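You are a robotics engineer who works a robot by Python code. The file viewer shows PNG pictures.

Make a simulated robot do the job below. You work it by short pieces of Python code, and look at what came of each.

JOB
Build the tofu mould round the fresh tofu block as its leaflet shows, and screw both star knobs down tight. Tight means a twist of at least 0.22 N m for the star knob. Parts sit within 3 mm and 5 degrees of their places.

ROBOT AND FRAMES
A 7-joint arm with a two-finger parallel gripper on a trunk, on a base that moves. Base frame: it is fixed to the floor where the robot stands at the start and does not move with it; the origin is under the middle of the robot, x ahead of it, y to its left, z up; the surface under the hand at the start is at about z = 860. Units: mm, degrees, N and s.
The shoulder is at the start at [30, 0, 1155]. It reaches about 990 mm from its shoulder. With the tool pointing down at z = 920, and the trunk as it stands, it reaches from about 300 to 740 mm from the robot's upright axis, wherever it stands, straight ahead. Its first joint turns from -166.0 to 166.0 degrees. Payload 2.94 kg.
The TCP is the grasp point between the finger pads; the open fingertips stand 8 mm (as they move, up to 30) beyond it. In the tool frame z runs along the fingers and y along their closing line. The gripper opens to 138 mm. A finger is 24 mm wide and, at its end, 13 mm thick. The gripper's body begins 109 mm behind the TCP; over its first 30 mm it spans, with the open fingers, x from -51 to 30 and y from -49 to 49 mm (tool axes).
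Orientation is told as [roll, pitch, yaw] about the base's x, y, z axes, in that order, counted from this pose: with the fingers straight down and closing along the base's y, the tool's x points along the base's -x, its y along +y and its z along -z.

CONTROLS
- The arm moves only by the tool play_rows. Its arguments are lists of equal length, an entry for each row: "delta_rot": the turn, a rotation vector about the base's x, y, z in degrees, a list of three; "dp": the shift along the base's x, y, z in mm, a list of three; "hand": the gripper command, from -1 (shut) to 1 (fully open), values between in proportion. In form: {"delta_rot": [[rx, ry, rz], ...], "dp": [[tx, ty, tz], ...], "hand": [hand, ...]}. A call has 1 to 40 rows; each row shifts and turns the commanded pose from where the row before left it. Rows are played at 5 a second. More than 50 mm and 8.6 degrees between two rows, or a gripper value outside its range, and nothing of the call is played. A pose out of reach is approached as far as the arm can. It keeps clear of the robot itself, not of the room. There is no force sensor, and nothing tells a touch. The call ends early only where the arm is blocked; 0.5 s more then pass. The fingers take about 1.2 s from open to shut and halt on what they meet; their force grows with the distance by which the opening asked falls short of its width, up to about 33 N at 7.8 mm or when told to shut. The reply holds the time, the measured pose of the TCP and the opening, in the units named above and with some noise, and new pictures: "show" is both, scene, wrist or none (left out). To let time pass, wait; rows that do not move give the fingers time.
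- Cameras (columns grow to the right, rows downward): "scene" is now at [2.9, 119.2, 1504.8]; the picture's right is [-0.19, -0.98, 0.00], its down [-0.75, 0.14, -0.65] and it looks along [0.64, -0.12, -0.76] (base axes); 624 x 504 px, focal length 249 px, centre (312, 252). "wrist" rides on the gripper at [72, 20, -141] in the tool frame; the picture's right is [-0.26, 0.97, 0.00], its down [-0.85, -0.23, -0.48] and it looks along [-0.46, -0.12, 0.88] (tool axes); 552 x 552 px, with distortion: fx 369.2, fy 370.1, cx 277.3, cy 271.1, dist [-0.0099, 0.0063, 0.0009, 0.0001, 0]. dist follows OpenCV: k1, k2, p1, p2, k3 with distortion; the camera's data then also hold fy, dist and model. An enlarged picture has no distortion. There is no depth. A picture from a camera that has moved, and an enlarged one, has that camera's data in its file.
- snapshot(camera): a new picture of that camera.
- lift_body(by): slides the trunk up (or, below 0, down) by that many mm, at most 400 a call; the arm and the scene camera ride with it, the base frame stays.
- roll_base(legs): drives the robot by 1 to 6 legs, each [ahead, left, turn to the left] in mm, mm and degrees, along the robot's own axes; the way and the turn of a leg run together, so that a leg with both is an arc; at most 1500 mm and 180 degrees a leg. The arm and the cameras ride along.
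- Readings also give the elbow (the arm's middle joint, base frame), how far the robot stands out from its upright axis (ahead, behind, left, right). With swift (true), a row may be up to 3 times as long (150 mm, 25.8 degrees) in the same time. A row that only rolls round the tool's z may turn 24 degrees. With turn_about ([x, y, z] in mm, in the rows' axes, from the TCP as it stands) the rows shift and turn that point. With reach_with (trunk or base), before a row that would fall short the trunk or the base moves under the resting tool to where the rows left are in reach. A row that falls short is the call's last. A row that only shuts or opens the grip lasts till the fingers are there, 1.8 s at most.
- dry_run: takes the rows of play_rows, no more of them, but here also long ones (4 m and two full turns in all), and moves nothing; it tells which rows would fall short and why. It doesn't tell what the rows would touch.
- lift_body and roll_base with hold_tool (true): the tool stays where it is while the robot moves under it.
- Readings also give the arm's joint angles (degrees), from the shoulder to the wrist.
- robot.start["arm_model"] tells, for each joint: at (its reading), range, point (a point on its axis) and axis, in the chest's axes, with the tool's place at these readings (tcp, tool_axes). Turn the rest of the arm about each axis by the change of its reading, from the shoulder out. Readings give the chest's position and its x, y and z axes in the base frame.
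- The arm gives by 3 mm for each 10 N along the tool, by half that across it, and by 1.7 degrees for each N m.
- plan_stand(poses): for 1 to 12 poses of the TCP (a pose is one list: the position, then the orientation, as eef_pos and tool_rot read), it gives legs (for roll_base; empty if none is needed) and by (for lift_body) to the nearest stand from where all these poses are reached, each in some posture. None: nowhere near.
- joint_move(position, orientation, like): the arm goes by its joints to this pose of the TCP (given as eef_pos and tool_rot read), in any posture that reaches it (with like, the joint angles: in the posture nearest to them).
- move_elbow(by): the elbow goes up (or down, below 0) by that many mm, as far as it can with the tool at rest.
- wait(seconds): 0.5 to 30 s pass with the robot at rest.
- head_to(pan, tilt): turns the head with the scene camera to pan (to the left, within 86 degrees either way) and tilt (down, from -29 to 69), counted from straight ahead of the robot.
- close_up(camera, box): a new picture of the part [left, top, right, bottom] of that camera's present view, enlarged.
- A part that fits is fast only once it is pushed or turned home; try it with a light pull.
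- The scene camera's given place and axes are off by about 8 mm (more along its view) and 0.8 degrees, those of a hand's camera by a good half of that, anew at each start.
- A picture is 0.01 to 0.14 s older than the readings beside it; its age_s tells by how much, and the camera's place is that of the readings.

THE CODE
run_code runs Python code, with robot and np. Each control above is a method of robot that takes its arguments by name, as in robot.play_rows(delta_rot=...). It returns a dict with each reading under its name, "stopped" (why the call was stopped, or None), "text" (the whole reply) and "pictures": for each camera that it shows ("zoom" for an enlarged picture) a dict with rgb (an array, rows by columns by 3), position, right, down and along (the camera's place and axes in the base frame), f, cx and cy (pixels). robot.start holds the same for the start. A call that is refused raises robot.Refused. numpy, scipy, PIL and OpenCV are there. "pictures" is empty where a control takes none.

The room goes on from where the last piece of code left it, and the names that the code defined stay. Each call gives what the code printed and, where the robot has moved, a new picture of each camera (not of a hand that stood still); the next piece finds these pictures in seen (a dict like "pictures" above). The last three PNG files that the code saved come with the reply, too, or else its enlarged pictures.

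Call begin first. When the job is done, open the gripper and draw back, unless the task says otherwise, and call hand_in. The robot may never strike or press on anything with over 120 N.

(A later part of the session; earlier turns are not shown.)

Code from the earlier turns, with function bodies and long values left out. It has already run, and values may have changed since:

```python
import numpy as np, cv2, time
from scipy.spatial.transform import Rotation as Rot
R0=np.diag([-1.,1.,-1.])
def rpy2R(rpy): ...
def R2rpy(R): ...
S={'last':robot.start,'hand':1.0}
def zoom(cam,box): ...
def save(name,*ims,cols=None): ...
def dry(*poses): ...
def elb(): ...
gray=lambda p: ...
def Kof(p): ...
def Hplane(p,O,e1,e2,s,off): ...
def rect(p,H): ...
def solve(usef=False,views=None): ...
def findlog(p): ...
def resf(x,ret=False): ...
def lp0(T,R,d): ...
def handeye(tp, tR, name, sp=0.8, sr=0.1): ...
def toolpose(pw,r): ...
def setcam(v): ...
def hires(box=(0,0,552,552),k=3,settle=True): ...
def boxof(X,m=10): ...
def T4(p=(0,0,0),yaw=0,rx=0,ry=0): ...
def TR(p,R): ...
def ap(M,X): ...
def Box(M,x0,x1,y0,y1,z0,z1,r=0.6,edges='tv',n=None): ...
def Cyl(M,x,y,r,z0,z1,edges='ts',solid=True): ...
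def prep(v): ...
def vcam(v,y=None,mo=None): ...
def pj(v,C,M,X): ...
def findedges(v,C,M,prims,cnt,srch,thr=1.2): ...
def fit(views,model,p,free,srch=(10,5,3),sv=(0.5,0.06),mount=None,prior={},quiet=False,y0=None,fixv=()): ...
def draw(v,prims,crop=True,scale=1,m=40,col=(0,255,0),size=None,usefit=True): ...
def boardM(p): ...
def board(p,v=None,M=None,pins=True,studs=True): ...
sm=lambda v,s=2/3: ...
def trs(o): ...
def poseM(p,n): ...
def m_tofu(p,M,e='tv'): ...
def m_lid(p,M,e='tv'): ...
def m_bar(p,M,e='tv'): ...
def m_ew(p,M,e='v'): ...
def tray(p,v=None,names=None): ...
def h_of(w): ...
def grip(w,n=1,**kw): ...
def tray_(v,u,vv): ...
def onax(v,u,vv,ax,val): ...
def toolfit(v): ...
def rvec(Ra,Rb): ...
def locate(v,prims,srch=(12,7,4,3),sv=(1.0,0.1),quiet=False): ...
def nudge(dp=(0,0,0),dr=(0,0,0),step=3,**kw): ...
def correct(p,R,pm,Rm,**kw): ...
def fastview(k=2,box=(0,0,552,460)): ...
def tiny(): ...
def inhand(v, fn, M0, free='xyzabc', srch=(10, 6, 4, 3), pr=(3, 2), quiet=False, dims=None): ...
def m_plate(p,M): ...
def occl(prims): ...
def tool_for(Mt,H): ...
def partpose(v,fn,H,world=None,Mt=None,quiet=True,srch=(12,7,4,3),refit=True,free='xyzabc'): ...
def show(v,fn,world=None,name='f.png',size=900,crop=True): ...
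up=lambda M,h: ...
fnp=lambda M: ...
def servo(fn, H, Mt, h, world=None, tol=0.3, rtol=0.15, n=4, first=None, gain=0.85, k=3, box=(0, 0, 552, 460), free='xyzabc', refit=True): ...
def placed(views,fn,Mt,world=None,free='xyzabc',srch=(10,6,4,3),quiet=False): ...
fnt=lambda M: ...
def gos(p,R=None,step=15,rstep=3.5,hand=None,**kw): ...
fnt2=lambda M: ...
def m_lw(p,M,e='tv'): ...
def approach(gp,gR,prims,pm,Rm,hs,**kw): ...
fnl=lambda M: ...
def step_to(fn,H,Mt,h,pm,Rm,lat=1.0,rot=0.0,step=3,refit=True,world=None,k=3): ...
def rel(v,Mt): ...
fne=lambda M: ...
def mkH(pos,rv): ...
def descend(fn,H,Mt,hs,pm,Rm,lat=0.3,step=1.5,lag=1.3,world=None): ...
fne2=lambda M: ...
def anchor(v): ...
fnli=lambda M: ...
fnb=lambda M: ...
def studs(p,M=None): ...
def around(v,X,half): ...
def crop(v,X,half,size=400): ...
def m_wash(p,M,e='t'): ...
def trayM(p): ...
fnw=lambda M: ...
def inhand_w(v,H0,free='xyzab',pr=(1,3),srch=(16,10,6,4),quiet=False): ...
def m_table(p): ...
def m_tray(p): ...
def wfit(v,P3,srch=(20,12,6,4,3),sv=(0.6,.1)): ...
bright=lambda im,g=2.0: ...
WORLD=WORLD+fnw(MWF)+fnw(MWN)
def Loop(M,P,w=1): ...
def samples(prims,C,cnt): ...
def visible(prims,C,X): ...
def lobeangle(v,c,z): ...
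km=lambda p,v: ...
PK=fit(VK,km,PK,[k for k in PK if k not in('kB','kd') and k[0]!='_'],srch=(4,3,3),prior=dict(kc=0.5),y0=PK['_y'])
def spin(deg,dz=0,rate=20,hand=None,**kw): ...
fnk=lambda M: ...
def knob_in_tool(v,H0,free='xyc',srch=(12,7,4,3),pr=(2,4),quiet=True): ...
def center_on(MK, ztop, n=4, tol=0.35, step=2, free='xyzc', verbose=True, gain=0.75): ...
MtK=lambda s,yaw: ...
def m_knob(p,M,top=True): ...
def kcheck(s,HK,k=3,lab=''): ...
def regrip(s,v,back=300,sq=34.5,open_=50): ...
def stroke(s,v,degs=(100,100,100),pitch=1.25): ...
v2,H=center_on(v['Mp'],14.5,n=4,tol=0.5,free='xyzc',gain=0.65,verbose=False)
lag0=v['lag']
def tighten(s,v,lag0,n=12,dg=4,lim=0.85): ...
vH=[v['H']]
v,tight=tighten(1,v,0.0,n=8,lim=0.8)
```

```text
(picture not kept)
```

```python
grip(50,n=2,quiet=True)
v=kcheck(1,v['H'],lab='open')
spin(100,rate=15,quiet=True)
for i in range(6):
    r=spin(-4,rate=2,quiet=True); e=rvec(rpy2R(r['tool_rot']),S['cmdR'])[2]
    vv=hires((0,0,552,490),2); pm,Rm=locate(vv,WORLD+occl(fnk(v['Mp'])),quiet=True,srch=(8,5,3))
    print('free: lag vis %.2f read %.2f first %.2f'%(rvec(Rm,S['cmdR'])[2],rvec(vv['tR'],S['cmdR'])[2],e))
MKF=v['Mp'].copy(); ya0=v['ya']
for off in (30,15,0):
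    yaw=ya0+60+off; spin(yaw-R2rpy(S['cmdR'])[2],rate=10,quiet=True)
    center_on(MKF,14.5,n=3,tol=0.6,gain=0.65,verbose=False)
    grip(42,n=1,quiet=True); r=grip(30,n=3,quiet=True); w1=r['grip_width']; r=robot.wait(seconds=0.5); print(off,w1,r['grip_width']); grip(50,n=2,quiet=True)
tiny()
```

```text
open knob d [-0.02  0.07 -0.53] ang -159.15 | hand [ 0.95  0.37 14.24] -4.65 | rot lag [ 0.19 -0.01 -0.25] pos lag [-0.61 -0.01  0.55] vis-read [-1.35  0.97  0.12] w 49.4 J7 144.3
free: lag vis 0.08 read 0.08 first 0.06
free: lag vis -0.04 read -0.10 first -0.14
free: lag vis 0.11 read 0.10 first 0.06
free: lag vis -0.05 read -0.13 first -0.14
free: lag vis -0.09 read -0.15 first -0.14
free: lag vis -0.06 read -0.16 first -0.14
30 32.7 32.7
15 36.7 36.7
0 38.0 38.0
at 806 s; pictures: scene, wrist, x.png
```

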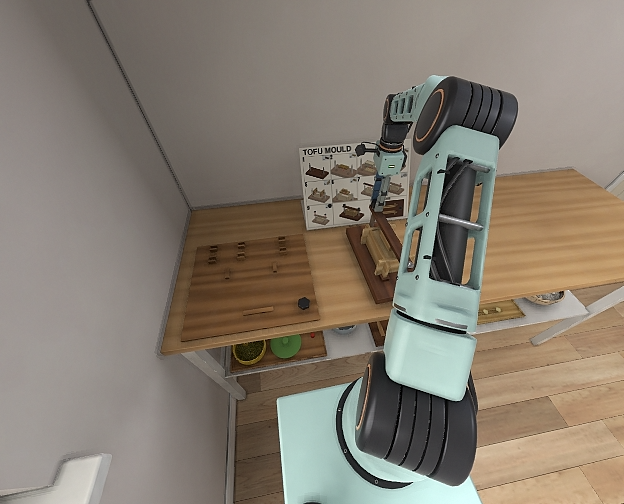

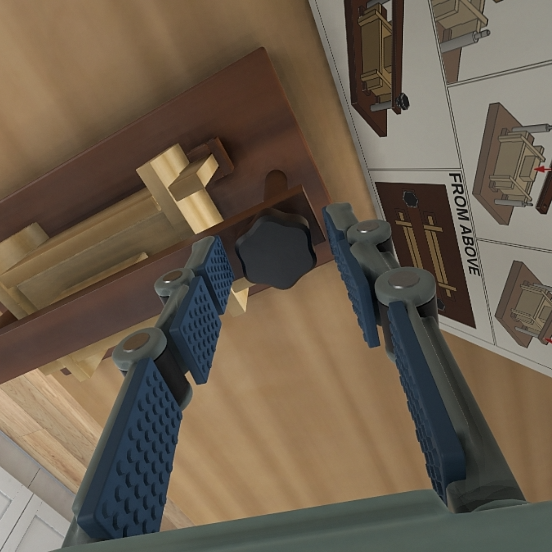

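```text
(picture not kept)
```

```python
spin(ya0+150+60-R2rpy(S['cmdR'])[2],rate=15,quiet=True)
spin(3,rate=3,quiet=True); spin(-3,rate=1,quiet=True)
v2,H=center_on(MKF@T4((0,0,0),180),14.5,n=4,tol=0.5,gain=0.65,verbose=False)
v=kcheck(1,H,lab='centred')
grip(42,n=1,quiet=True); grip(0,n=3,quiet=True)
v=kcheck(1,v['H'],lab='gripped'); vH=[v['H']]
v,tight=tighten(1,v,-0.03,n=12,lim=0.7); print(tight); tiny()
```

```text
centred knob d [-0.22  0.06 -0.17] ang 20.81 | hand [ 0.51 -0.11 14.1 ] 29.86 | rot lag [-0.01  0.19 -0.18] pos lag [0.18 1.21 0.41] vis-read [-0.23  0.1   0.22] w 50.0 J7 -52.2
gripped knob d [-0.23  0.03 -0.06] ang 20.84 | hand [ 0.55 -0.37 14.01] 29.85 | rot lag [-0.01  0.21 -0.15] pos lag [-0.    1.37  0.44] vis-read [-0.24  0.1   0.2 ] w 32.7 J7 -52.2
ang 17.35 z -0.10 slip 0.02 lag vis 0.40 read 0.37 first 0.68 board turn -0.04 w 32.7 [-0.29  0.21  0.66]
ang 13.33 z -0.11 slip -0.02 lag vis 0.34 read 0.30 first 0.78 board turn -0.04 w 32.7 [-0.53  0.51  0.07]
ang 9.39 z -0.19 slip -0.04 lag vis 0.38 read 0.33 first 0.88 board turn -0.05 w 32.7 [-0.01  0.21  0.21]
ang 5.24 z -0.19 slip -0.09 lag vis 0.18 read 0.16 first 0.58 board turn -0.02 w 32.7 [-0.25  0.24  0.31]
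ang 1.56 z -0.24 slip -0.14 lag vis 0.45 read 0.40 first 0.88 board turn -0.05 w 32.7 [-0.07 -0.21 -0.22]
ang -2.40 z -0.19 slip -0.26 lag vis 0.37 read 0.34 first 0.78 board turn -0.03 w 32.7 [0.47 0.53 0.45]
ang -6.49 z -0.20 slip -0.22 lag vis 0.32 read 0.28 first 0.58 board turn -0.04 w 32.7 [-0.42  0.29 -0.19]
ang -10.39 z -0.16 slip -0.31 lag vis 0.33 read 0.32 first 0.68 board turn -0.00 w 32.7 [-0.35  0.07 -0.01]
ang -14.36 z -0.19 slip -0.32 lag vis 0.36 read 0.32 first 0.88 board turn -0.04 w 32.7 [0.13 0.12 0.35]
ang -18.33 z -0.18 slip -0.29 lag vis 0.41 read 0.39 first 0.78 board turn -0.02 w 32.7 [-0.55 -0.2   0.15]
ang -22.16 z -0.16 slip -0.35 lag vis 0.52 read 0.49 first 0.78 board turn -0.03 w 33.0 [-0.13  1.19  0.23]
ang -26.24 z -0.17 slip -0.37 lag vis 0.42 read 0.41 first 0.88 board turn -0.02 w 33.0 [-0.32  0.32  0.21]
False
at 828 s; pictures: scene, wrist, x.png
```

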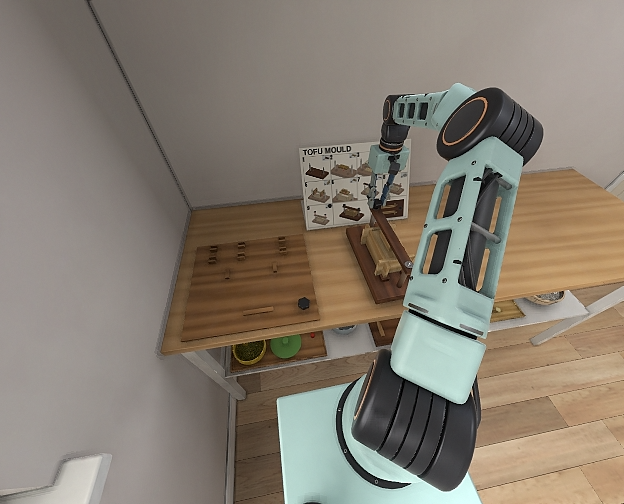

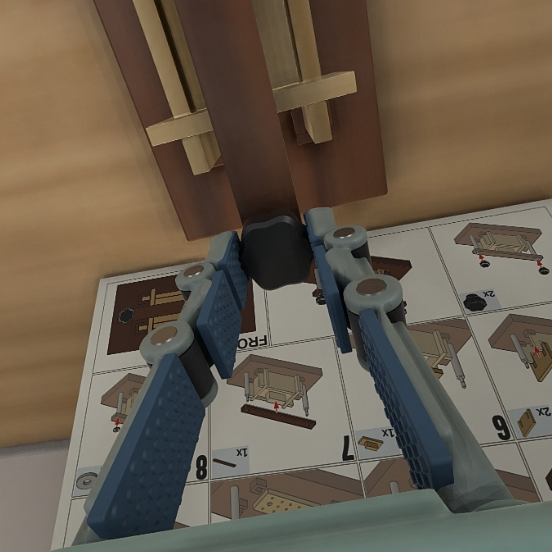

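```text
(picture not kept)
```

```python
def lagnow():
    vv=hires((0,0,552,490),2,settle=False); pm,Rm=locate(vv,WORLD+occl(fnk(v['Mp'])),quiet=True,srch=(8,5,3)); return round(rvec(Rm,S['cmdR'])[2],2)
r=spin(-4,rate=2,quiet=True); print('first',rvec(rpy2R(r['tool_rot']),S['cmdR'])[2].round(2),r['time'],lagnow())
for t in (0.5,0.5,1,2):
    r=robot.wait(seconds=t); S['last']=r; print(r['time'],lagnow())
v=kcheck(1,v['H'],lab='held')
grip(50,n=2,quiet=True); r=robot.wait(seconds=0.5); S['last']=r; print('open',lagnow())
v=kcheck(1,v['H'],lab='open'); tiny()
```

```text
first 0.95 828.4 1.15
828.9 0.57
829.4 0.41
830.4 0.34
832.4 0.09
held knob d [-0.22  0.03 -0.11] ang -30.67 | hand [ 0.49 -0.39 14.04] 29.60 | rot lag [ 0.22 -0.14  0.08] pos lag [0.36 1.03 0.42] vis-read [-0.23  0.34  0.29] w 32.8 J7 -4.3
open 0.09
open knob d [-0.19  0.03 -0.22] ang -30.62 | hand [ 0.47 -0.39 14.16] 29.55 | rot lag [ 0.22 -0.14  0.09] pos lag [0.37 1.04 0.43] vis-read [-0.23  0.35  0.3 ] w 50.0 J7 -4.3
at 835 s; pictures: scene, wrist, x.png
```

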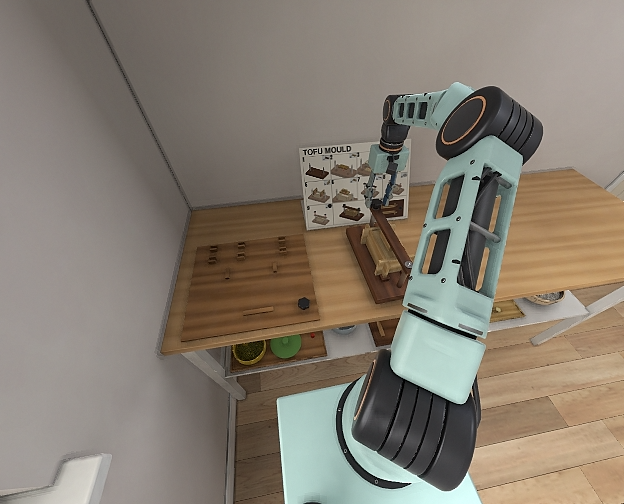

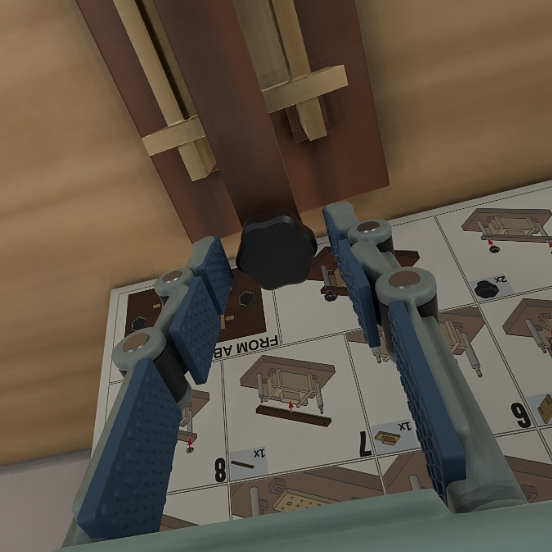

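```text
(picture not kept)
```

```python
MKF=v['Mp'].copy(); yaF=v['ya']
nudge([0,0,45],step=8); vv=hires((200,200,292,292),6); anchor(vv)
gos([500,-40,1070],[0,0,13.2],step=30,rstep=7,hand=h_of(52),quiet=True); print(elb())
MK=poseM(PK,'k2')@T4((0,0,0),0)
gos(MK[:3,3]+[0,0,50],[0,0,13.2],step=20); print(elb(),S['last']['joint angles'])
v,H=center_on(MK,32,n=2,step=4)
v,H=center_on(MK,14.5,n=5)
assert abs(H[0,3]-0.3)<0.9 and abs(H[2,3]-14.5)<1.2
grip(39,n=2); grip(28,n=3)
nudge([0,0,20],step=3)
v=hires((170,130,390,350),4); HK=knob_in_tool(v,H,free='xyzabc',pr=(1,1),quiet=False); print(v['w']); anchor(v)
save('f.png',bright(draw(v['hv'],fnk(HK),crop=False,size=450),1.5))
```

```text
t 836.3 pos [627.3, -218.5, 1087.8] rot [0.4, 0.0, -1.1] w 50.0 err [1.3  0.59 0.37] [ 0.37 -0.09  0.05] J [36.4, 52.5, 34.1, 59.1, -27.1, 75.6, -5.6]
312
t 843.5 pos [369.9, 78.7, 942.8] rot [-0.3, 0.2, 13.1] w 52.4 err [-0.75  0.56 -0.45] [-0.34  0.13 -0.1 ] J [16.8, 30.4, 33.7, 132.2, -38.4, 27.4, 35.2]
288 [16.8, 30.4, 33.7, 132.2, -38.4, 27.4, 35.2]
knob in tool [-0.58 -0.15 50.2 ] turn [-0.32 -0.14 29.88] n 143
knob in tool [-0.05 -1.15 31.84] turn [-0.33 -0.15 29.89] n 143
knob in tool [-0.1  -1.14 31.87] turn [-0.33 -0.15 29.9 ] n 142
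knob in tool [-0.49  0.07 14.83] turn [-0.31 -0.13 29.92] n 133
knob in tool [ 0.48  0.49 14.83] turn [-0.34 -0.06 29.88] n 136
knob in tool [ 0.86 -0.46 14.89] turn [-0.36 -0.13 29.89] n 133
knob in tool [-0.06 -0.94 13.8 ] turn [-0.32 -0.12 29.93] n 135
t 852.7 pos [371.0, 79.3, 906.0] rot [-0.3, 0.1, 13.1] w 39.2 err [-0.42  0.73 -0.62] [-0.31  0.03 -0.1 ] J [10.5, 35.2, 26.4, 131.7, -44.2, 22.0, 40.5]
t 853.7 pos [371.0, 79.3, 905.9] rot [-0.3, 0.1, 13.1] w 32.8 err [-0.42  0.73 -0.72] [-0.31  0.03 -0.1 ] J [10.5, 35.2, 26.4, 131.7, -44.2, 22.0, 40.5]
t 855.4 pos [370.3, 78.4, 927.9] rot [-0.3, 0.1, 13.1] w 32.8 err [-1.12 -0.17  1.28] [-0.31  0.03 -0.1 ] J [13.8, 32.4, 30.2, 132.1, -40.6, 24.9, 37.1]
x=-0.04(0.10) y=0.34(0.14) z=0.07(0.38) a=-0.20(0.42) b=-0.11(0.40) c=0.04(0.27) | n 92 medres 0.13 inl 1.00
in hand: pos [-0.12 -0.55 13.87] rot [-0.55 -0.18 29.97]
32.8
at 856 s; pictures: scene, wrist, f.png
```

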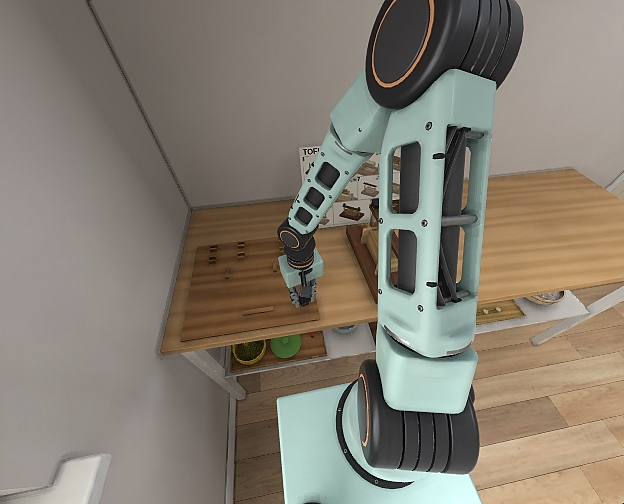

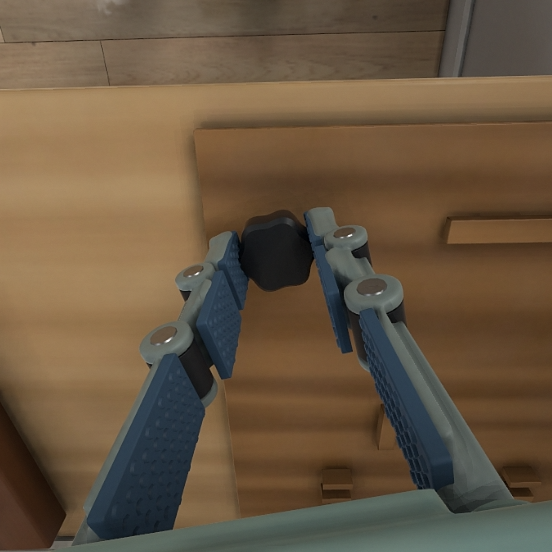

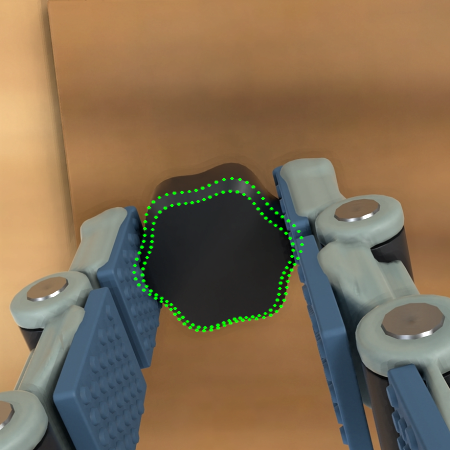

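```python
HK=TR([-0.1,-0.45,13.85],Rot.from_rotvec([-0.1,-0.13,0],degrees=True).as_matrix()@Rot.from_rotvec([0,0,30],degrees=True).as_matrix()@R0)
WORLD=WORLD+fnk(MKF)
gos([440,20,1075],[0,0,50],step=25,rstep=7,quiet=True); print(elb())
Mt=MtK(-1,100)
p,R=tool_for(up(Mt,35),HK); print(p,R2rpy(R))
gos([410,-130,p[2]],[0,0,100],step=25,rstep=7,quiet=True); print(elb())
gos(p,R,step=20,rstep=7); print(elb())
v=hires((0,0,552,490),3); pm,Rm,_=partpose(v,fnk,HK,Mt=Mt,refit=False)
save('f.png',draw(v,WORLD+fnk(v['Mp']),size=800))
```

```text
283
[ 371.94 -226.72 1077.76] [ -0.1    0.13 130.  ]
330
t 863.4 pos [371.3, -225.1, 1077.6] rot [0.1, 0.2, 129.8] w 32.8 err [-0.64  1.62 -0.16] [-0.18  0.11 -0.2 ] J [93.7, 40.2, 78.6, 117.2, -45.6, 62.3, -123.0]
371
part vs place: d [ 0.4   1.76 35.49] rot [ 0.12  0.11 -0.11] | in hand [-0.1  -0.45 13.85] [-0.13 -0.1  30.  ] | vis-read [-0.1  -0.29  0.77] n 613
at 864 s; pictures: scene, wrist, f.png
```

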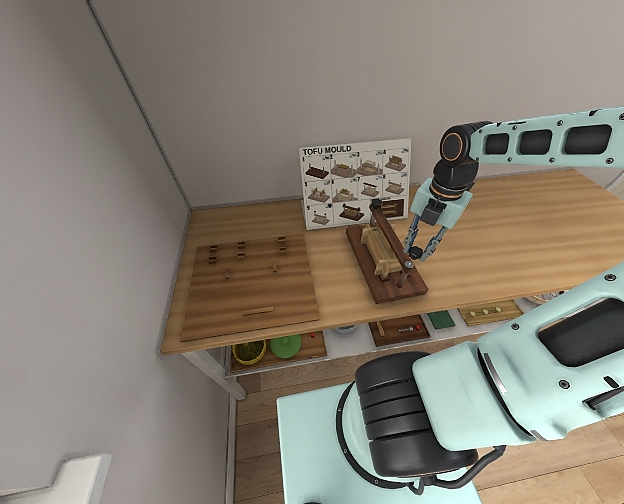

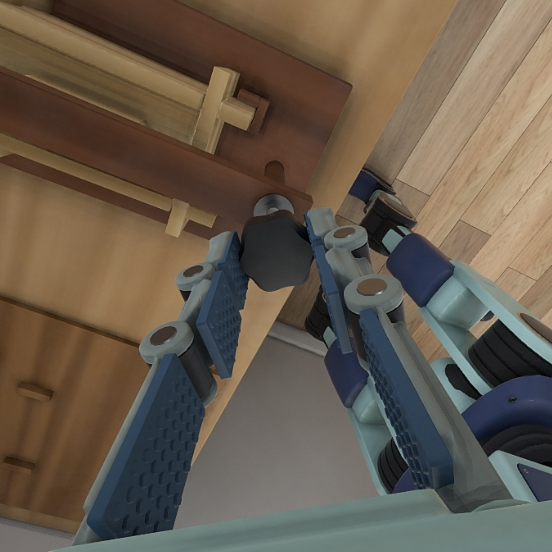

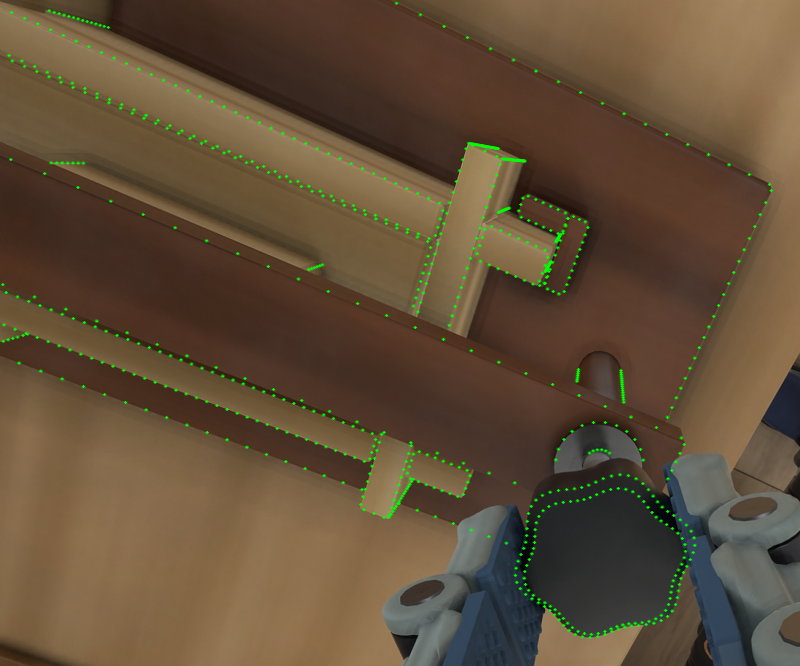

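```python
v,pm,Rm,ok=descend(fnk,HK,Mt,[22,15,12],pm,Rm,lat=0.75,step=2)
for i in range(3):
    if np.abs(rel(v,Mt)[:2]).max()<0.45: break
    v,pm,Rm,ok=descend(fnk,HK,Mt,[11.5],pm,Rm,lat=0.7,step=2)
if np.abs(rel(v,Mt)[:2]).max()<0.7:
    v,pm,Rm,ok=descend(fnk,HK,Mt,[9.5,7.5,5.5],pm,Rm,lat=0.3,step=1,lag=1.1)
    if ok:
        z0=S['cmdp'][2]-rel(v,Mt)[2]
        for i in range(4):
            nudge([0,0,-1.0],step=0.5,quiet=True)
            v=hires((0,0,552,490),3); pm,Rm,_=partpose(v,fnk,HK,Mt=Mt,refit=False); lag=rel(v,Mt)[2]-(S['cmdp'][2]-z0); print('lag',lag)
            if lag>1.5: break
print(ok,S['cmdp']-pm)
save('f.png',zoom('scene',[385,238,437,280]))
```

```text
part vs place: d [-1.08 -0.35 21.64] rot [ 0.12  0.13 -0.11] | in hand [-0.1  -0.45 13.85] [-0.13 -0.1  30.  ] | vis-read [-0.77  0.26  0.66] n 566
part vs place: d [-1.05 -0.12 14.96] rot [ 0.14  0.1  -0.1 ] | in hand [-0.1  -0.45 13.85] [-0.13 -0.1  30.  ] | vis-read [0.11 0.36 1.22] n 564
part vs place: d [ 0.27  0.6  11.15] rot [ 0.12  0.13 -0.1 ] | in hand [-0.1  -0.45 13.85] [-0.13 -0.1  30.  ] | vis-read [-0.3  -0.4   0.42] n 553
part vs place: d [ 0.25  0.57 11.18] rot [ 0.13  0.13 -0.1 ] | in hand [-0.1  -0.45 13.85] [-0.13 -0.1  30.  ] | vis-read [-0.31 -0.35  0.45] n 550
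part vs place: d [-0.12 -0.37 12.09] rot [ 0.11  0.1  -0.11] | in hand [-0.1  -0.45 13.85] [-0.13 -0.1  30.  ] | vis-read [-0.27  0.27  1.03] n 551
part vs place: d [ 0.2  -0.58  9.75] rot [ 0.15  0.06 -0.09] | in hand [-0.1  -0.45 13.85] [-0.13 -0.1  30.  ] | vis-read [-0.08  0.84  1.78] n 543
part vs place: d [ 0.17 -0.47  7.55] rot [ 0.1   0.12 -0.12] | in hand [-0.1  -0.45 13.85] [-0.13 -0.1  30.  ] | vis-read [ 0.54 -0.43 -0.31] n 513
part vs place: d [ 0.05 -0.17  5.1 ] rot [ 0.08  0.1  -0.05] | in hand [-0.1  -0.45 13.85] [-0.13 -0.1  30.  ] | vis-read [0.72 0.25 0.68] n 501
part vs place: d [ 0.05 -0.17  5.1 ] rot [ 0.08  0.1  -0.05] | in hand [-0.1  -0.45 13.85] [-0.13 -0.1  30.  ] | vis-read [0.72 0.25 0.68] n 504
lag 0.9992612797302627
part vs place: d [ 0.04 -0.17  5.09] rot [ 0.07  0.1  -0.05] | in hand [-0.1  -0.45 13.85] [-0.13 -0.1  30.  ] | vis-read [0.71 0.25 0.69] n 498
lag 1.9982374365547457
True [ 1.02  0.98 -1.4 ]
at 877 s; pictures: scene, wrist, f.png
```

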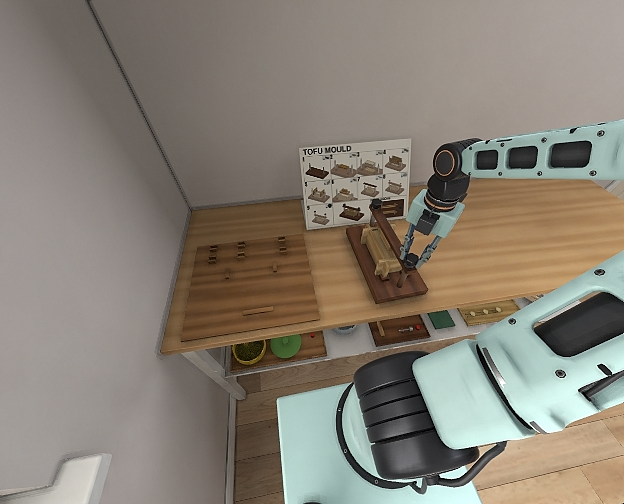

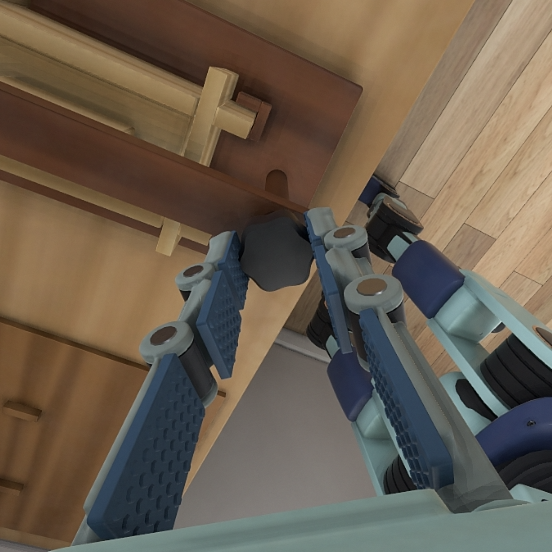

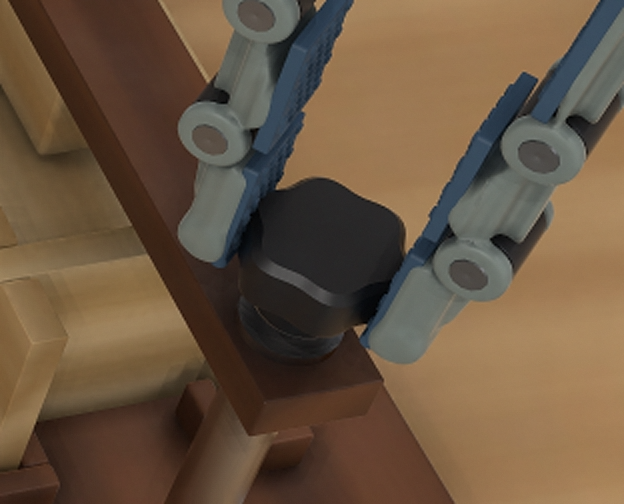

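```python
v=kcheck(-1,HK)
for i in range(5):
    spin(-60,rate=10,quiet=True); v=kcheck(-1,v['H'],lab='elb %d'%elb())
    if v['lag']>0.9 or elb()<175: break
    if i in(1,3): nudge([0,0,-0.4],quiet=True)
print(S['last']['joint angles']); tiny()
```

```text
knob d [0.22 0.02 5.04] ang 99.94 | hand [-0.02 -0.46 13.9 ] 30.01 | rot lag [-0.12  0.06 -0.05] pos lag [-1.02 -0.97  1.39] vis-read [0.71 0.26 0.69] w 32.8 J7 -120.7
elb 336 knob d [0.19 0.12 4.4 ] ang 39.97 | hand [-0.02 -0.46 13.88] 29.96 | rot lag [-0.3   0.18 -0.07] pos lag [-1.12 -0.38  0.73] vis-read [-0.15  0.26  0.1 ] w 32.8 J7 -69.5
elb 303 knob d [ 0.07 -0.05  4.27] ang -20.37 | hand [-0.1  -0.48 13.96] 29.94 | rot lag [-0.    0.29 -0.43] pos lag [-0.95 -0.29  0.67] vis-read [-0.32 -0.51  0.58] w 32.8 J7 -19.2
elb 280 knob d [ 0.2  -0.04  3.84] ang -80.14 | hand [-0.19 -0.47 14.09] 29.92 | rot lag [-0.    0.1  -0.23] pos lag [-0.44 -0.29  0.78] vis-read [-0.5  -1.02  0.44] w 32.8 J7 32.7
elb 265 knob d [0.12 0.11 3.95] ang -139.93 | hand [-0.14 -0.46 14.  ] 29.90 | rot lag [-0.03  0.07 -0.03] pos lag [-0.29 -0.61  0.81] vis-read [-0.3  -0.71  0.16] w 32.8 J7 85.3
elb 259 knob d [0.2  0.07 3.75] ang 160.04 | hand [-0.09 -0.48 13.91] 29.94 | rot lag [ 0.01  0.08 -0.02] pos lag [-0.52 -1.09  0.91] vis-read [-0.7  -0.39  0.25] w 32.8 J7 140.0
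[40.5, 18.5, 8.1, 118.6, -3.6, 43.0, 140.0]
at 888 s; pictures: scene, wrist, x.png
```

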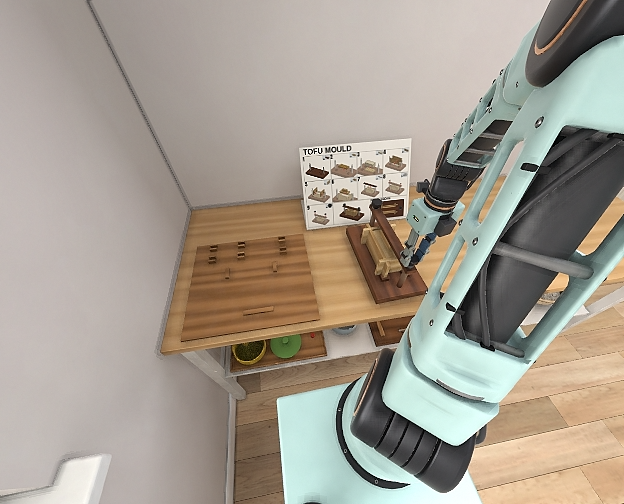

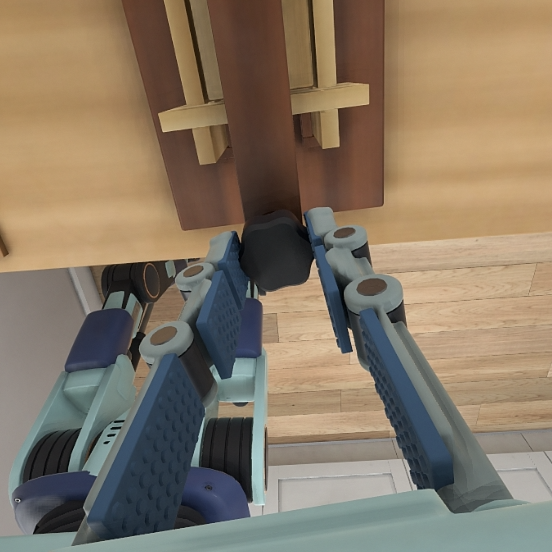

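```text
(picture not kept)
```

```python
def stroke(s,v,degs=(100,100,100),pitch=1.2):
    c0=Rot.from_matrix(v['H'][:3,:3]@R0.T).as_rotvec(degrees=True)[2]; acc=0
    for dg in degs:
        acc+=pitch*dg/360; dz=round(acc,1) if acc>=0.25 else 0; acc-=dz
        if dz: nudge([0,0,-dz],quiet=True)
        spin(-dg,rate=10,quiet=True); v=kcheck(s,v['H'])
        c=Rot.from_matrix(v['H'][:3,:3]@R0.T).as_rotvec(degrees=True)[2]
        if abs(c-c0)>1.5 or v['lag']>0.55 or len(v['hv']['E'][0])<45: print('resists'); return v,True
    return v,False
for k in range(3):
    v=regrip(-1,v,sq=29.3); v,tight=stroke(-1,v,degs=(100,100,100) if k<2 else (100,100,50,50))
    if tight: break
tiny()
```

```text
regrip at [-0.31 -0.41 14.42] [ 0.04 -0.02 29.99]
gripped knob d [0.23 0.02 3.94] ang 99.94 | hand [-0.27 -0.42 14.43] 30.05 | rot lag [-0.18  0.27 -0.01] pos lag [-0.64 -1.31  0.01] vis-read [-0.47  0.16 -0.06] w 32.6 J7 -120.4
 knob d [0.01 0.03 3.5 ] ang -0.17 | hand [-0.25 -0.44 14.39] 30.09 | rot lag [-0.09  0.43 -0.08] pos lag [-1.11 -0.59 -0.18] vis-read [ 0.57 -0.64 -0.07] w 32.6 J7 -36.9
 knob d [0.11 0.14 2.87] ang -100.04 | hand [-0.33 -0.44 14.48] 29.97 | rot lag [-0.   -0.03 -0.08] pos lag [-0.38 -0.29 -0.32] vis-read [-0.44 -0.43  0.88] w 32.6 J7 49.9
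 knob d [0.24 0.01 2.75] ang 159.89 | hand [-0.22 -0.41 14.28] 30.04 | rot lag [-0.1  -0.   -0.06] pos lag [-0.26 -1.23 -0.33] vis-read [0.01 0.39 0.4 ] w 32.6 J7 140.4
regrip at [ 0.55 -0.22 14.2 ] [ 0.24  0.03 30.13]
gripped knob d [0.2  0.01 2.89] ang 99.97 | hand [ 0.57 -0.4  14.21] 30.10 | rot lag [-0.14  0.31  0.07] pos lag [-1.19 -0.67 -0.27] vis-read [ 0.3  -0.46  1.04] w 32.7 J7 -120.9
 knob d [-0.   -0.02  2.33] ang -0.12 | hand [ 0.49 -0.4  14.3 ] 30.11 | rot lag [ 0.32  0.25 -0.01] pos lag [-0.5  -0.4  -0.44] vis-read [-0.07 -0.45  0.86] w 32.7 J7 -37.3
 knob d [0.1  0.18 1.84] ang -99.90 | hand [ 0.47 -0.39 14.37] 30.04 | rot lag [-0.05 -0.22  0.14] pos lag [-0.22 -1.01 -0.45] vis-read [ 0.37 -1.22  0.06] w 32.7 J7 49.5
 knob d [0.27 0.07 1.63] ang 159.79 | hand [ 0.49 -0.42 14.34] 30.16 | rot lag [-0.19  0.3  -0.04] pos lag [-0.85 -1.27 -0.4 ] vis-read [-0.54 -0.54  0.03] w 32.7 J7 140.4
regrip at [ 0.2  -0.71 14.37] [-0.09 -0.16 30.18]
gripped knob d [0.19 0.07 1.74] ang 99.84 | hand [ 0.23 -0.47 14.45] 30.16 | rot lag [-0.08  0.13 -0.01] pos lag [-1.07 -0.94 -0.18] vis-read [-0.09 -0.16 -0.11] w 32.8 J7 -120.7
 knob d [0.13 0.04 1.18] ang -0.11 | hand [ 0.14 -0.48 14.59] 30.11 | rot lag [0.04 0.16 0.  ] pos lag [-0.74 -0.38 -0.3 ] vis-read [ 0.11 -0.53 -0.17] w 32.8 J7 -37.0
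 knob d [0.13 0.04 0.56] ang -100.12 | hand [ 0.12 -0.49 14.68] 29.98 | rot lag [-0.14  0.02 -0.14] pos lag [-0.16 -0.76 -0.43] vis-read [ 0.26 -0.51  1.36] w 32.8 J7 49.3
 knob d [0.07 0.02 0.77] ang -149.78 | hand [ 0.11 -0.46 14.71] 29.99 | rot lag [-0.22  0.07  0.21] pos lag [-0.36 -1.15 -0.19] vis-read [ 0.26 -0.46  0.66] w 32.8 J7 94.5
 knob d [0.23 0.05 0.45] ang 159.82 | hand [ 0.18 -0.43 14.62] 30.00 | rot lag [-0.28  0.27 -0.19] pos lag [-0.6  -1.23 -0.3 ] vis-read [-0.36 -0.32  1.11] w 32.8 J7 141.0
at 943 s; pictures: scene, wrist, x.png
```

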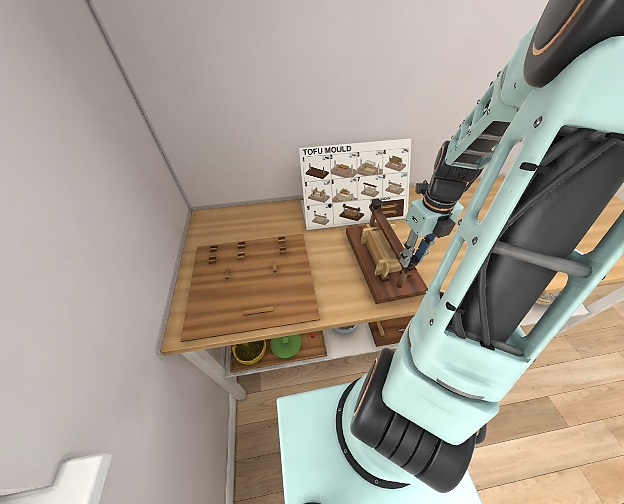

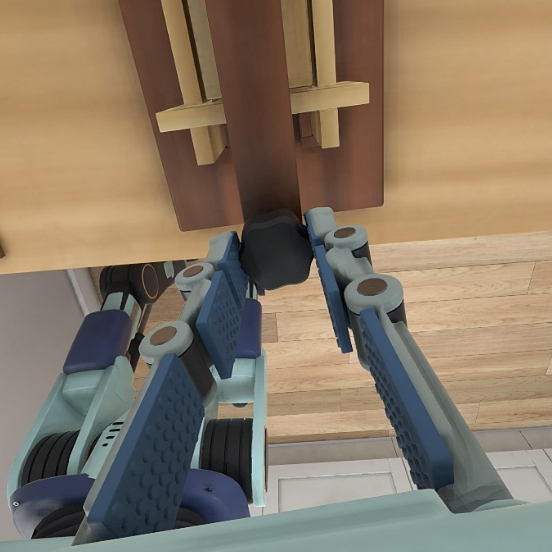

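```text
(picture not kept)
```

```python
v=regrip(-1,v,sq=29.3)
print('elb',elb())
save('a.png',bright(v['rgb']) if True else v['rgb'])
```

```text
regrip at [-0.02 -0.27 14.96] [-0.45  0.04 30.09]
gripped knob d [0.21 0.03 0.85] ang 99.94 | hand [ 0.01 -0.46 14.96] 30.15 | rot lag [-0.17  0.17  0.08] pos lag [-0.59 -0.56 -0.32] vis-read [-1.01 -0.53  0.56] w 33.1 J7 -120.9
elb 383
at 952 s; pictures: scene, wrist, a.png
```

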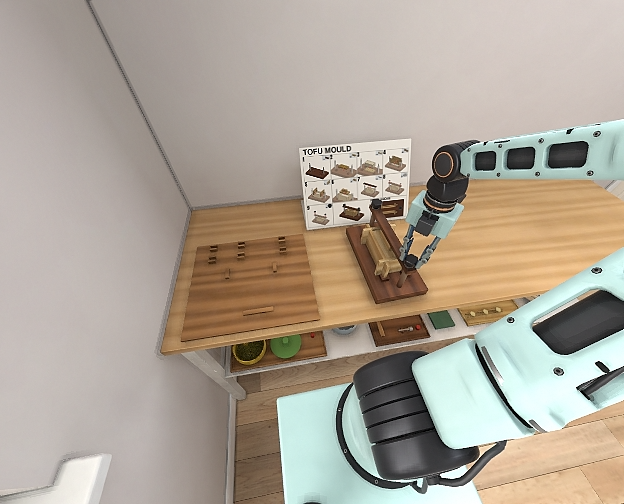

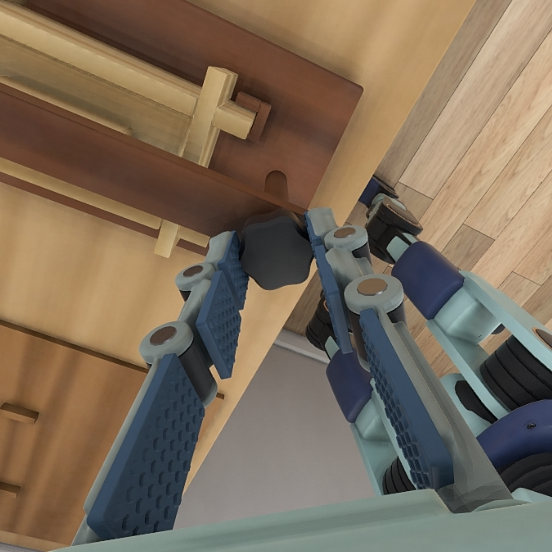

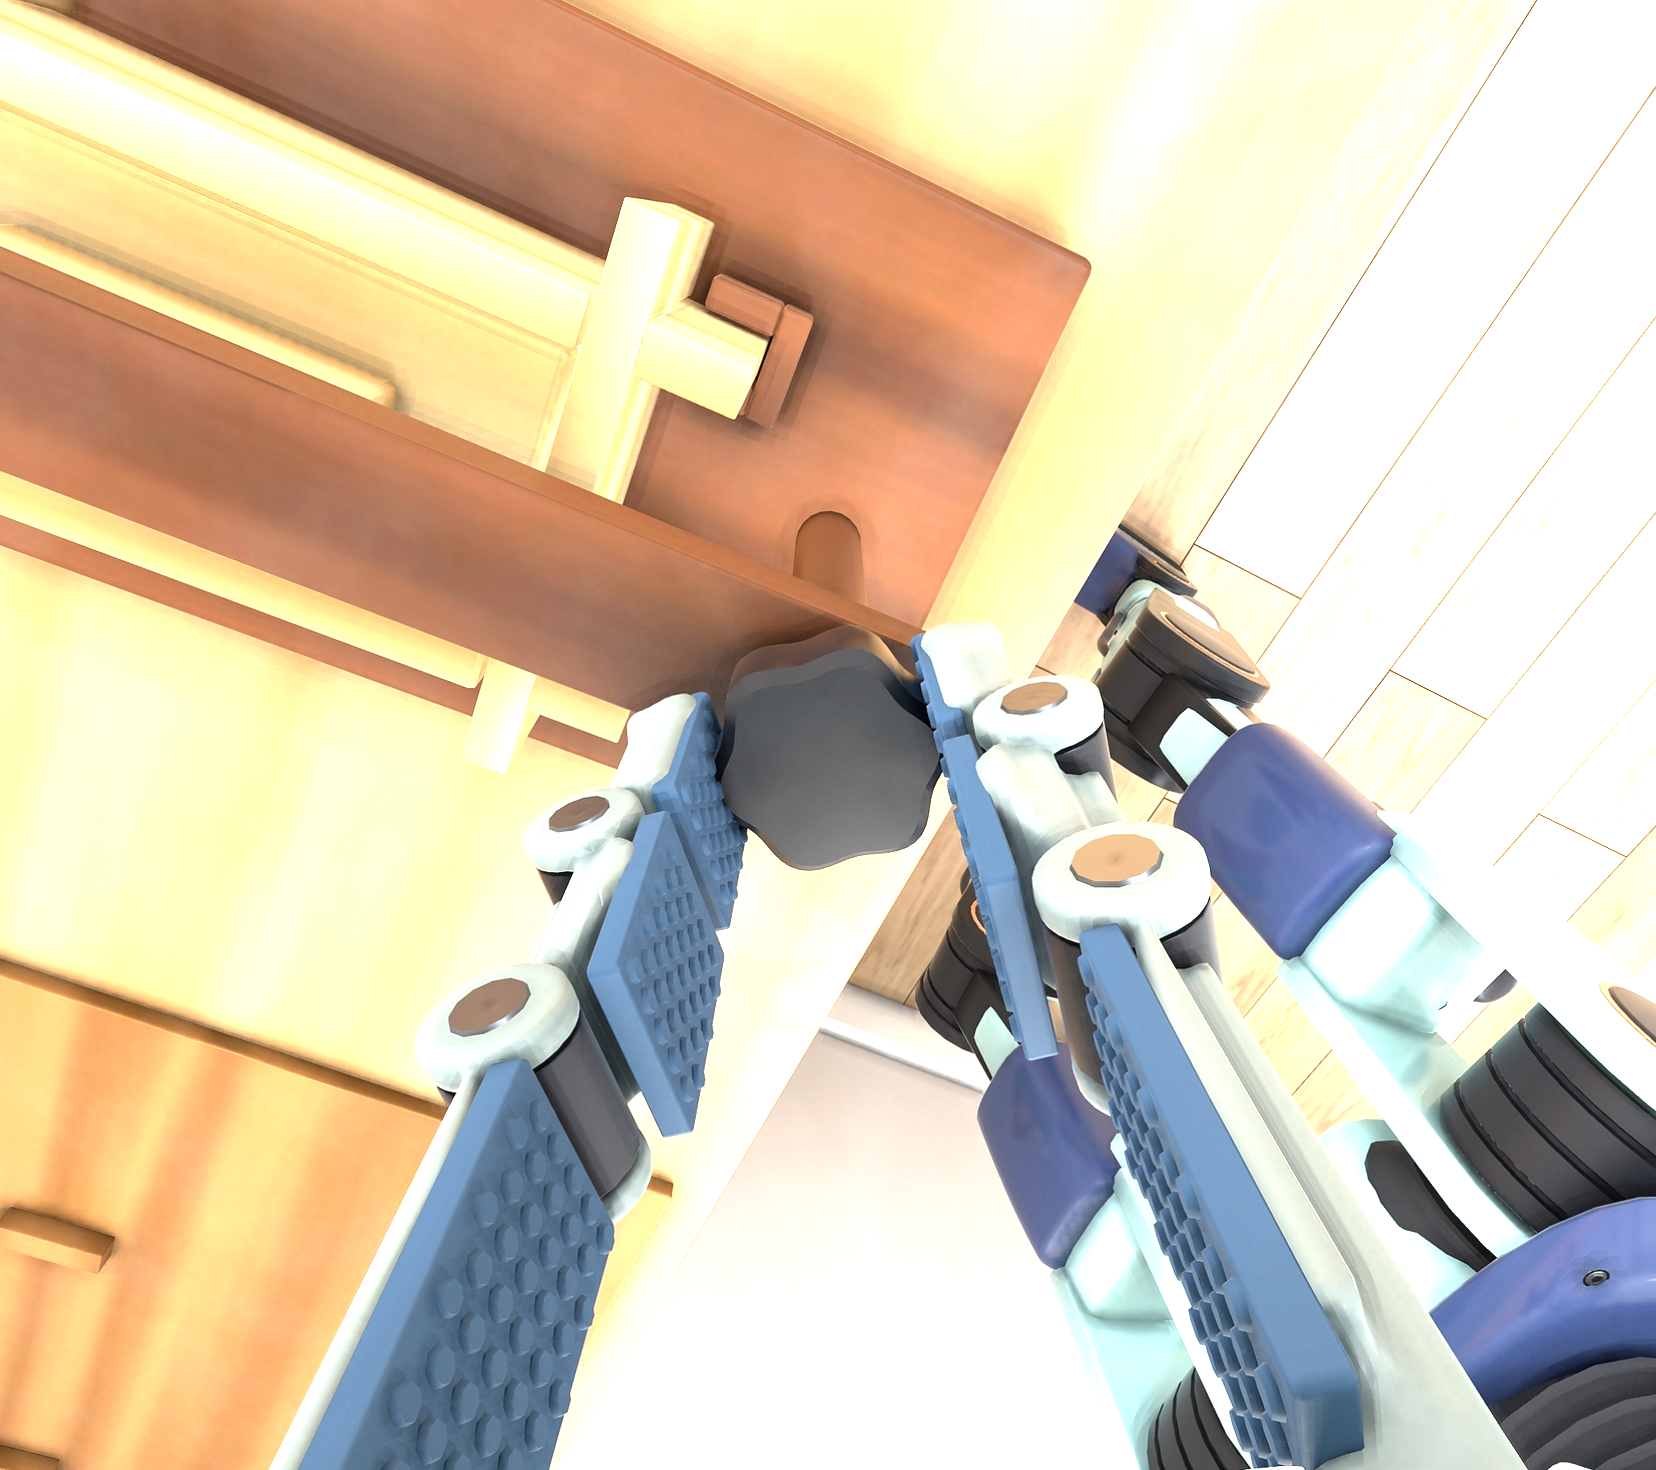

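```python
v,res=stroke(-1,v,degs=(60,60,30,30))
print(res)
tiny()
```

```text
knob d [0.24 0.06 0.37] ang 40.25 | hand [-0.03 -0.46 15.03] 30.14 | rot lag [-0.07  0.32  0.39] pos lag [-0.61 -0.13 -0.74] vis-read [-0.07  0.19  0.11] w 33.1 J7 -70.5
 knob d [-0.17  0.    0.09] ang -19.95 | hand [-0.05 -0.45 15.05] 30.11 | rot lag [0.12 0.22 0.16] pos lag [-0.73  0.06 -0.6 ] vis-read [ 0.08 -0.24  0.27] w 33.1 J7 -20.3
 knob d [ 0.15 -0.03 -0.02] ang -50.06 | hand [-0.1  -0.44 15.19] 30.08 | rot lag [0.18 0.12 0.02] pos lag [-0.25  0.03 -0.56] vis-read [-0.2  -0.82  0.21] w 33.1 J7 5.0
 knob d [ 0.29  0.06 -0.14] ang -80.04 | hand [-0.02 -0.44 15.15] 30.02 | rot lag [ 0.23  0.08 -0.02] pos lag [ 0.14 -0.04 -0.72] vis-read [-0.14 -0.87 -0.23] w 33.1 J7 31.8
False
at 960 s; pictures: scene, wrist, x.png
```

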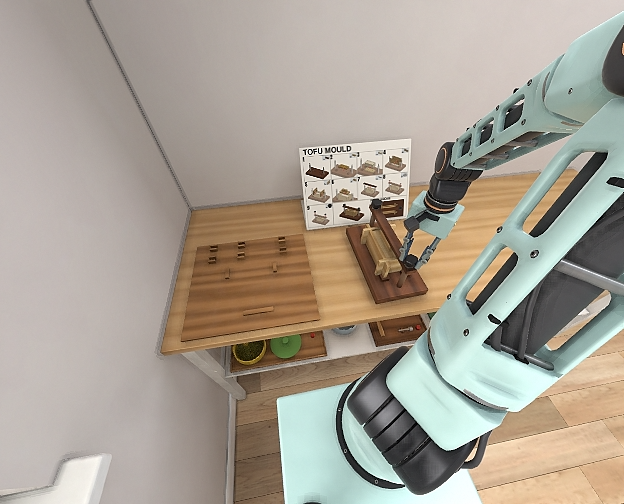

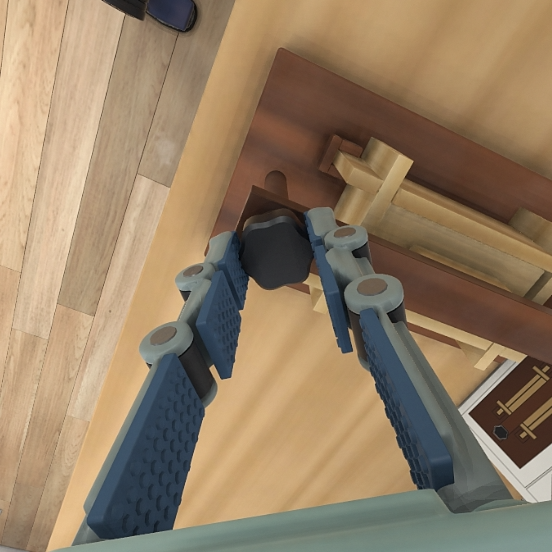

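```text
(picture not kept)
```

```python
v=regrip(-1,v,back=120,sq=0)
vH=[v['H']]
v,res=tighten(-1,v,0.0,n=8,dg=10,lim=0.7)
print(res,elb(),S['last']['joint angles'])
tiny()
```

```text
regrip at [ 0.25 -0.76 14.48] [ 0.3  -0.43 30.31]
gripped knob d [ 0.34  0.26 -0.59] ang 40.15 | hand [ 0.27 -0.48 14.6 ] 30.13 | rot lag [0.24 0.23 0.28] pos lag [-0.75  0.37 -0.44] vis-read [-0.1   0.19 -1.07] w 32.8 J7 -70.9
ang 30.25 z -0.56 slip -0.16 lag vis 0.23 read 0.17 first 0.20 board turn -0.06 w 32.8 [ 0.48 -0.41  0.23]
ang 20.46 z -0.61 slip -0.24 lag vis 0.35 read 0.20 first 0.20 board turn -0.16 w 32.8 [ 0.2  -0.14 -0.08]
ang 10.45 z -0.67 slip -0.35 lag vis 0.24 read 0.07 first 0.40 board turn -0.17 w 32.8 [ 0.3   0.55 -0.33]
ang 0.49 z -0.65 slip -0.37 lag vis 0.26 read 0.13 first 0.20 board turn -0.13 w 32.8 [ 0.16 -0.   -0.1 ]
ang -9.28 z -0.80 slip -0.41 lag vis 0.45 read 0.34 first 0.50 board turn -0.12 w 32.8 [-0.82 -0.71 -0.37]
ang -19.44 z -0.93 slip -0.41 lag vis 0.29 read 0.18 first 0.30 board turn -0.11 w 32.8 [ 0.07 -0.31 -0.22]
ang -29.16 z -1.08 slip -0.47 lag vis 0.51 read 0.42 first 0.60 board turn -0.10 w 32.8 [-0.09 -0.78  0.2 ]
ang -39.25 z -0.93 slip -0.43 lag vis 0.46 read 0.34 first 0.50 board turn -0.12 w 32.8 [-0.07  0.14 -0.13]
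False 294 [69.8, 24.1, 42.6, 119.0, -22.8, 44.8, -3.6]
at 981 s; pictures: scene, wrist, x.png
```

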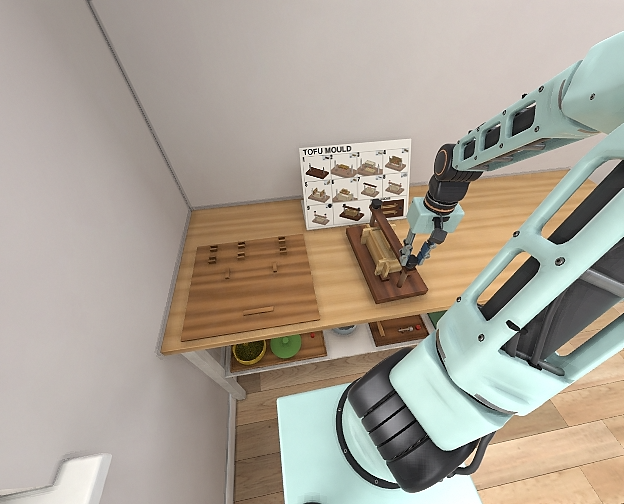

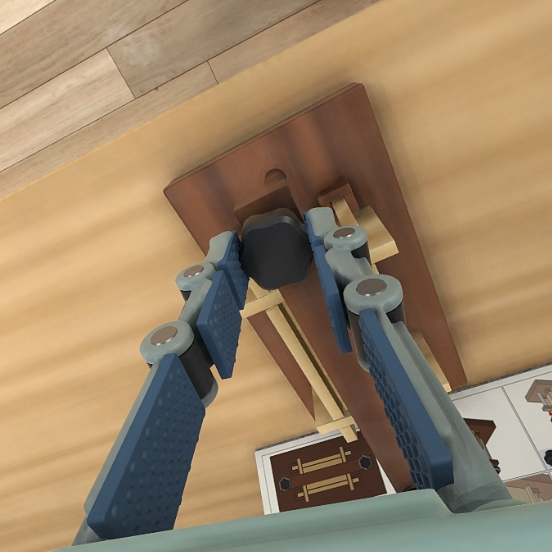

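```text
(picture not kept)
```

```python
v,res=tighten(-1,v,0.0,n=10,dg=4,lim=0.85)
print(res,elb(),S['last']['joint angles'])
tiny()
```

```text
ang -43.17 z -1.02 slip -0.05 lag vis 0.49 read 0.40 first 0.70 board turn -0.09 w 32.8 [ 0.56 -0.57 -0.13]
ang -47.45 z -0.99 slip -0.02 lag vis 0.25 read 0.11 first 0.40 board turn -0.14 w 32.8 [ 0.54 -0.07  0.27]
ang -51.41 z -0.90 slip 0.09 lag vis 0.39 read 0.29 first 0.60 board turn -0.10 w 32.8 [-0.28 -0.46  0.22]
ang -55.30 z -0.74 slip 0.08 lag vis 0.49 read 0.37 first 0.80 board turn -0.12 w 32.8 [ 0.23 -0.36 -0.25]
ang -59.26 z -0.79 slip 0.02 lag vis 0.47 read 0.33 first 0.70 board turn -0.13 w 32.8 [ 0.08 -0.36  0.15]
ang -63.15 z -0.85 slip -0.07 lag vis 0.49 read 0.44 first 0.70 board turn -0.05 w 32.8 [ 0.02 -0.48 -0.75]
ang -67.20 z -0.83 slip -0.11 lag vis 0.39 read 0.28 first 0.50 board turn -0.11 w 32.8 [-0.31 -0.81 -0.01]
ang -71.12 z -0.73 slip -0.10 lag vis 0.48 read 0.36 first 0.60 board turn -0.12 w 32.8 [ 0.09 -0.26  0.08]
ang -75.16 z -0.75 slip -0.11 lag vis 0.43 read 0.32 first 0.80 board turn -0.12 w 32.8 [ 0.28 -0.89  0.6 ]
ang -78.94 z -0.95 slip -0.07 lag vis 0.70 read 0.63 first 1.00 board turn -0.06 w 32.8 [-0.3  -0.63 -0.1 ]
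False 280 [61.2, 21.6, 32.2, 118.9, -16.3, 43.6, 30.5]
at 992 s; pictures: scene, wrist, x.png
```

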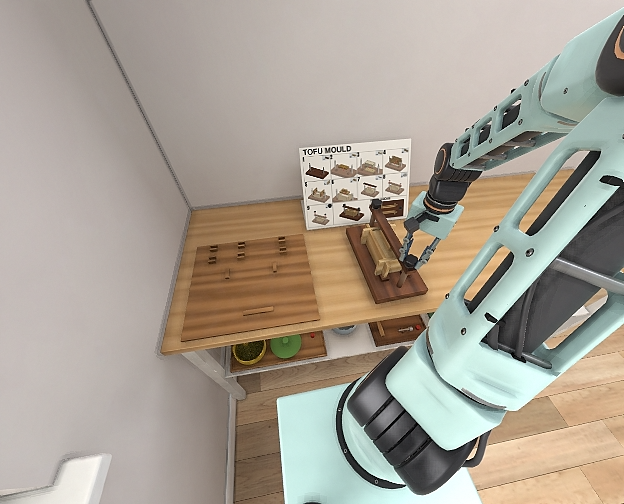

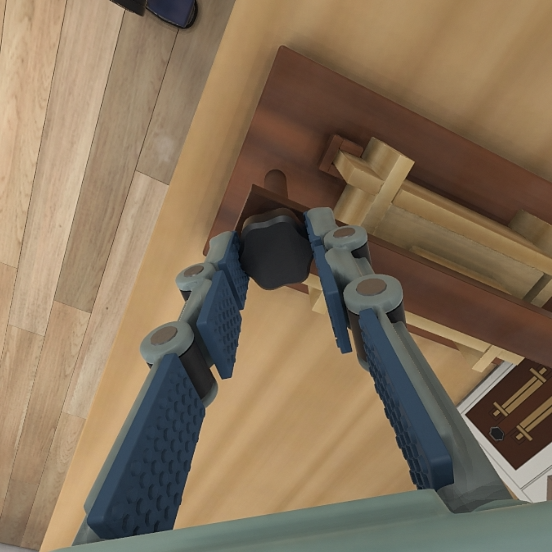

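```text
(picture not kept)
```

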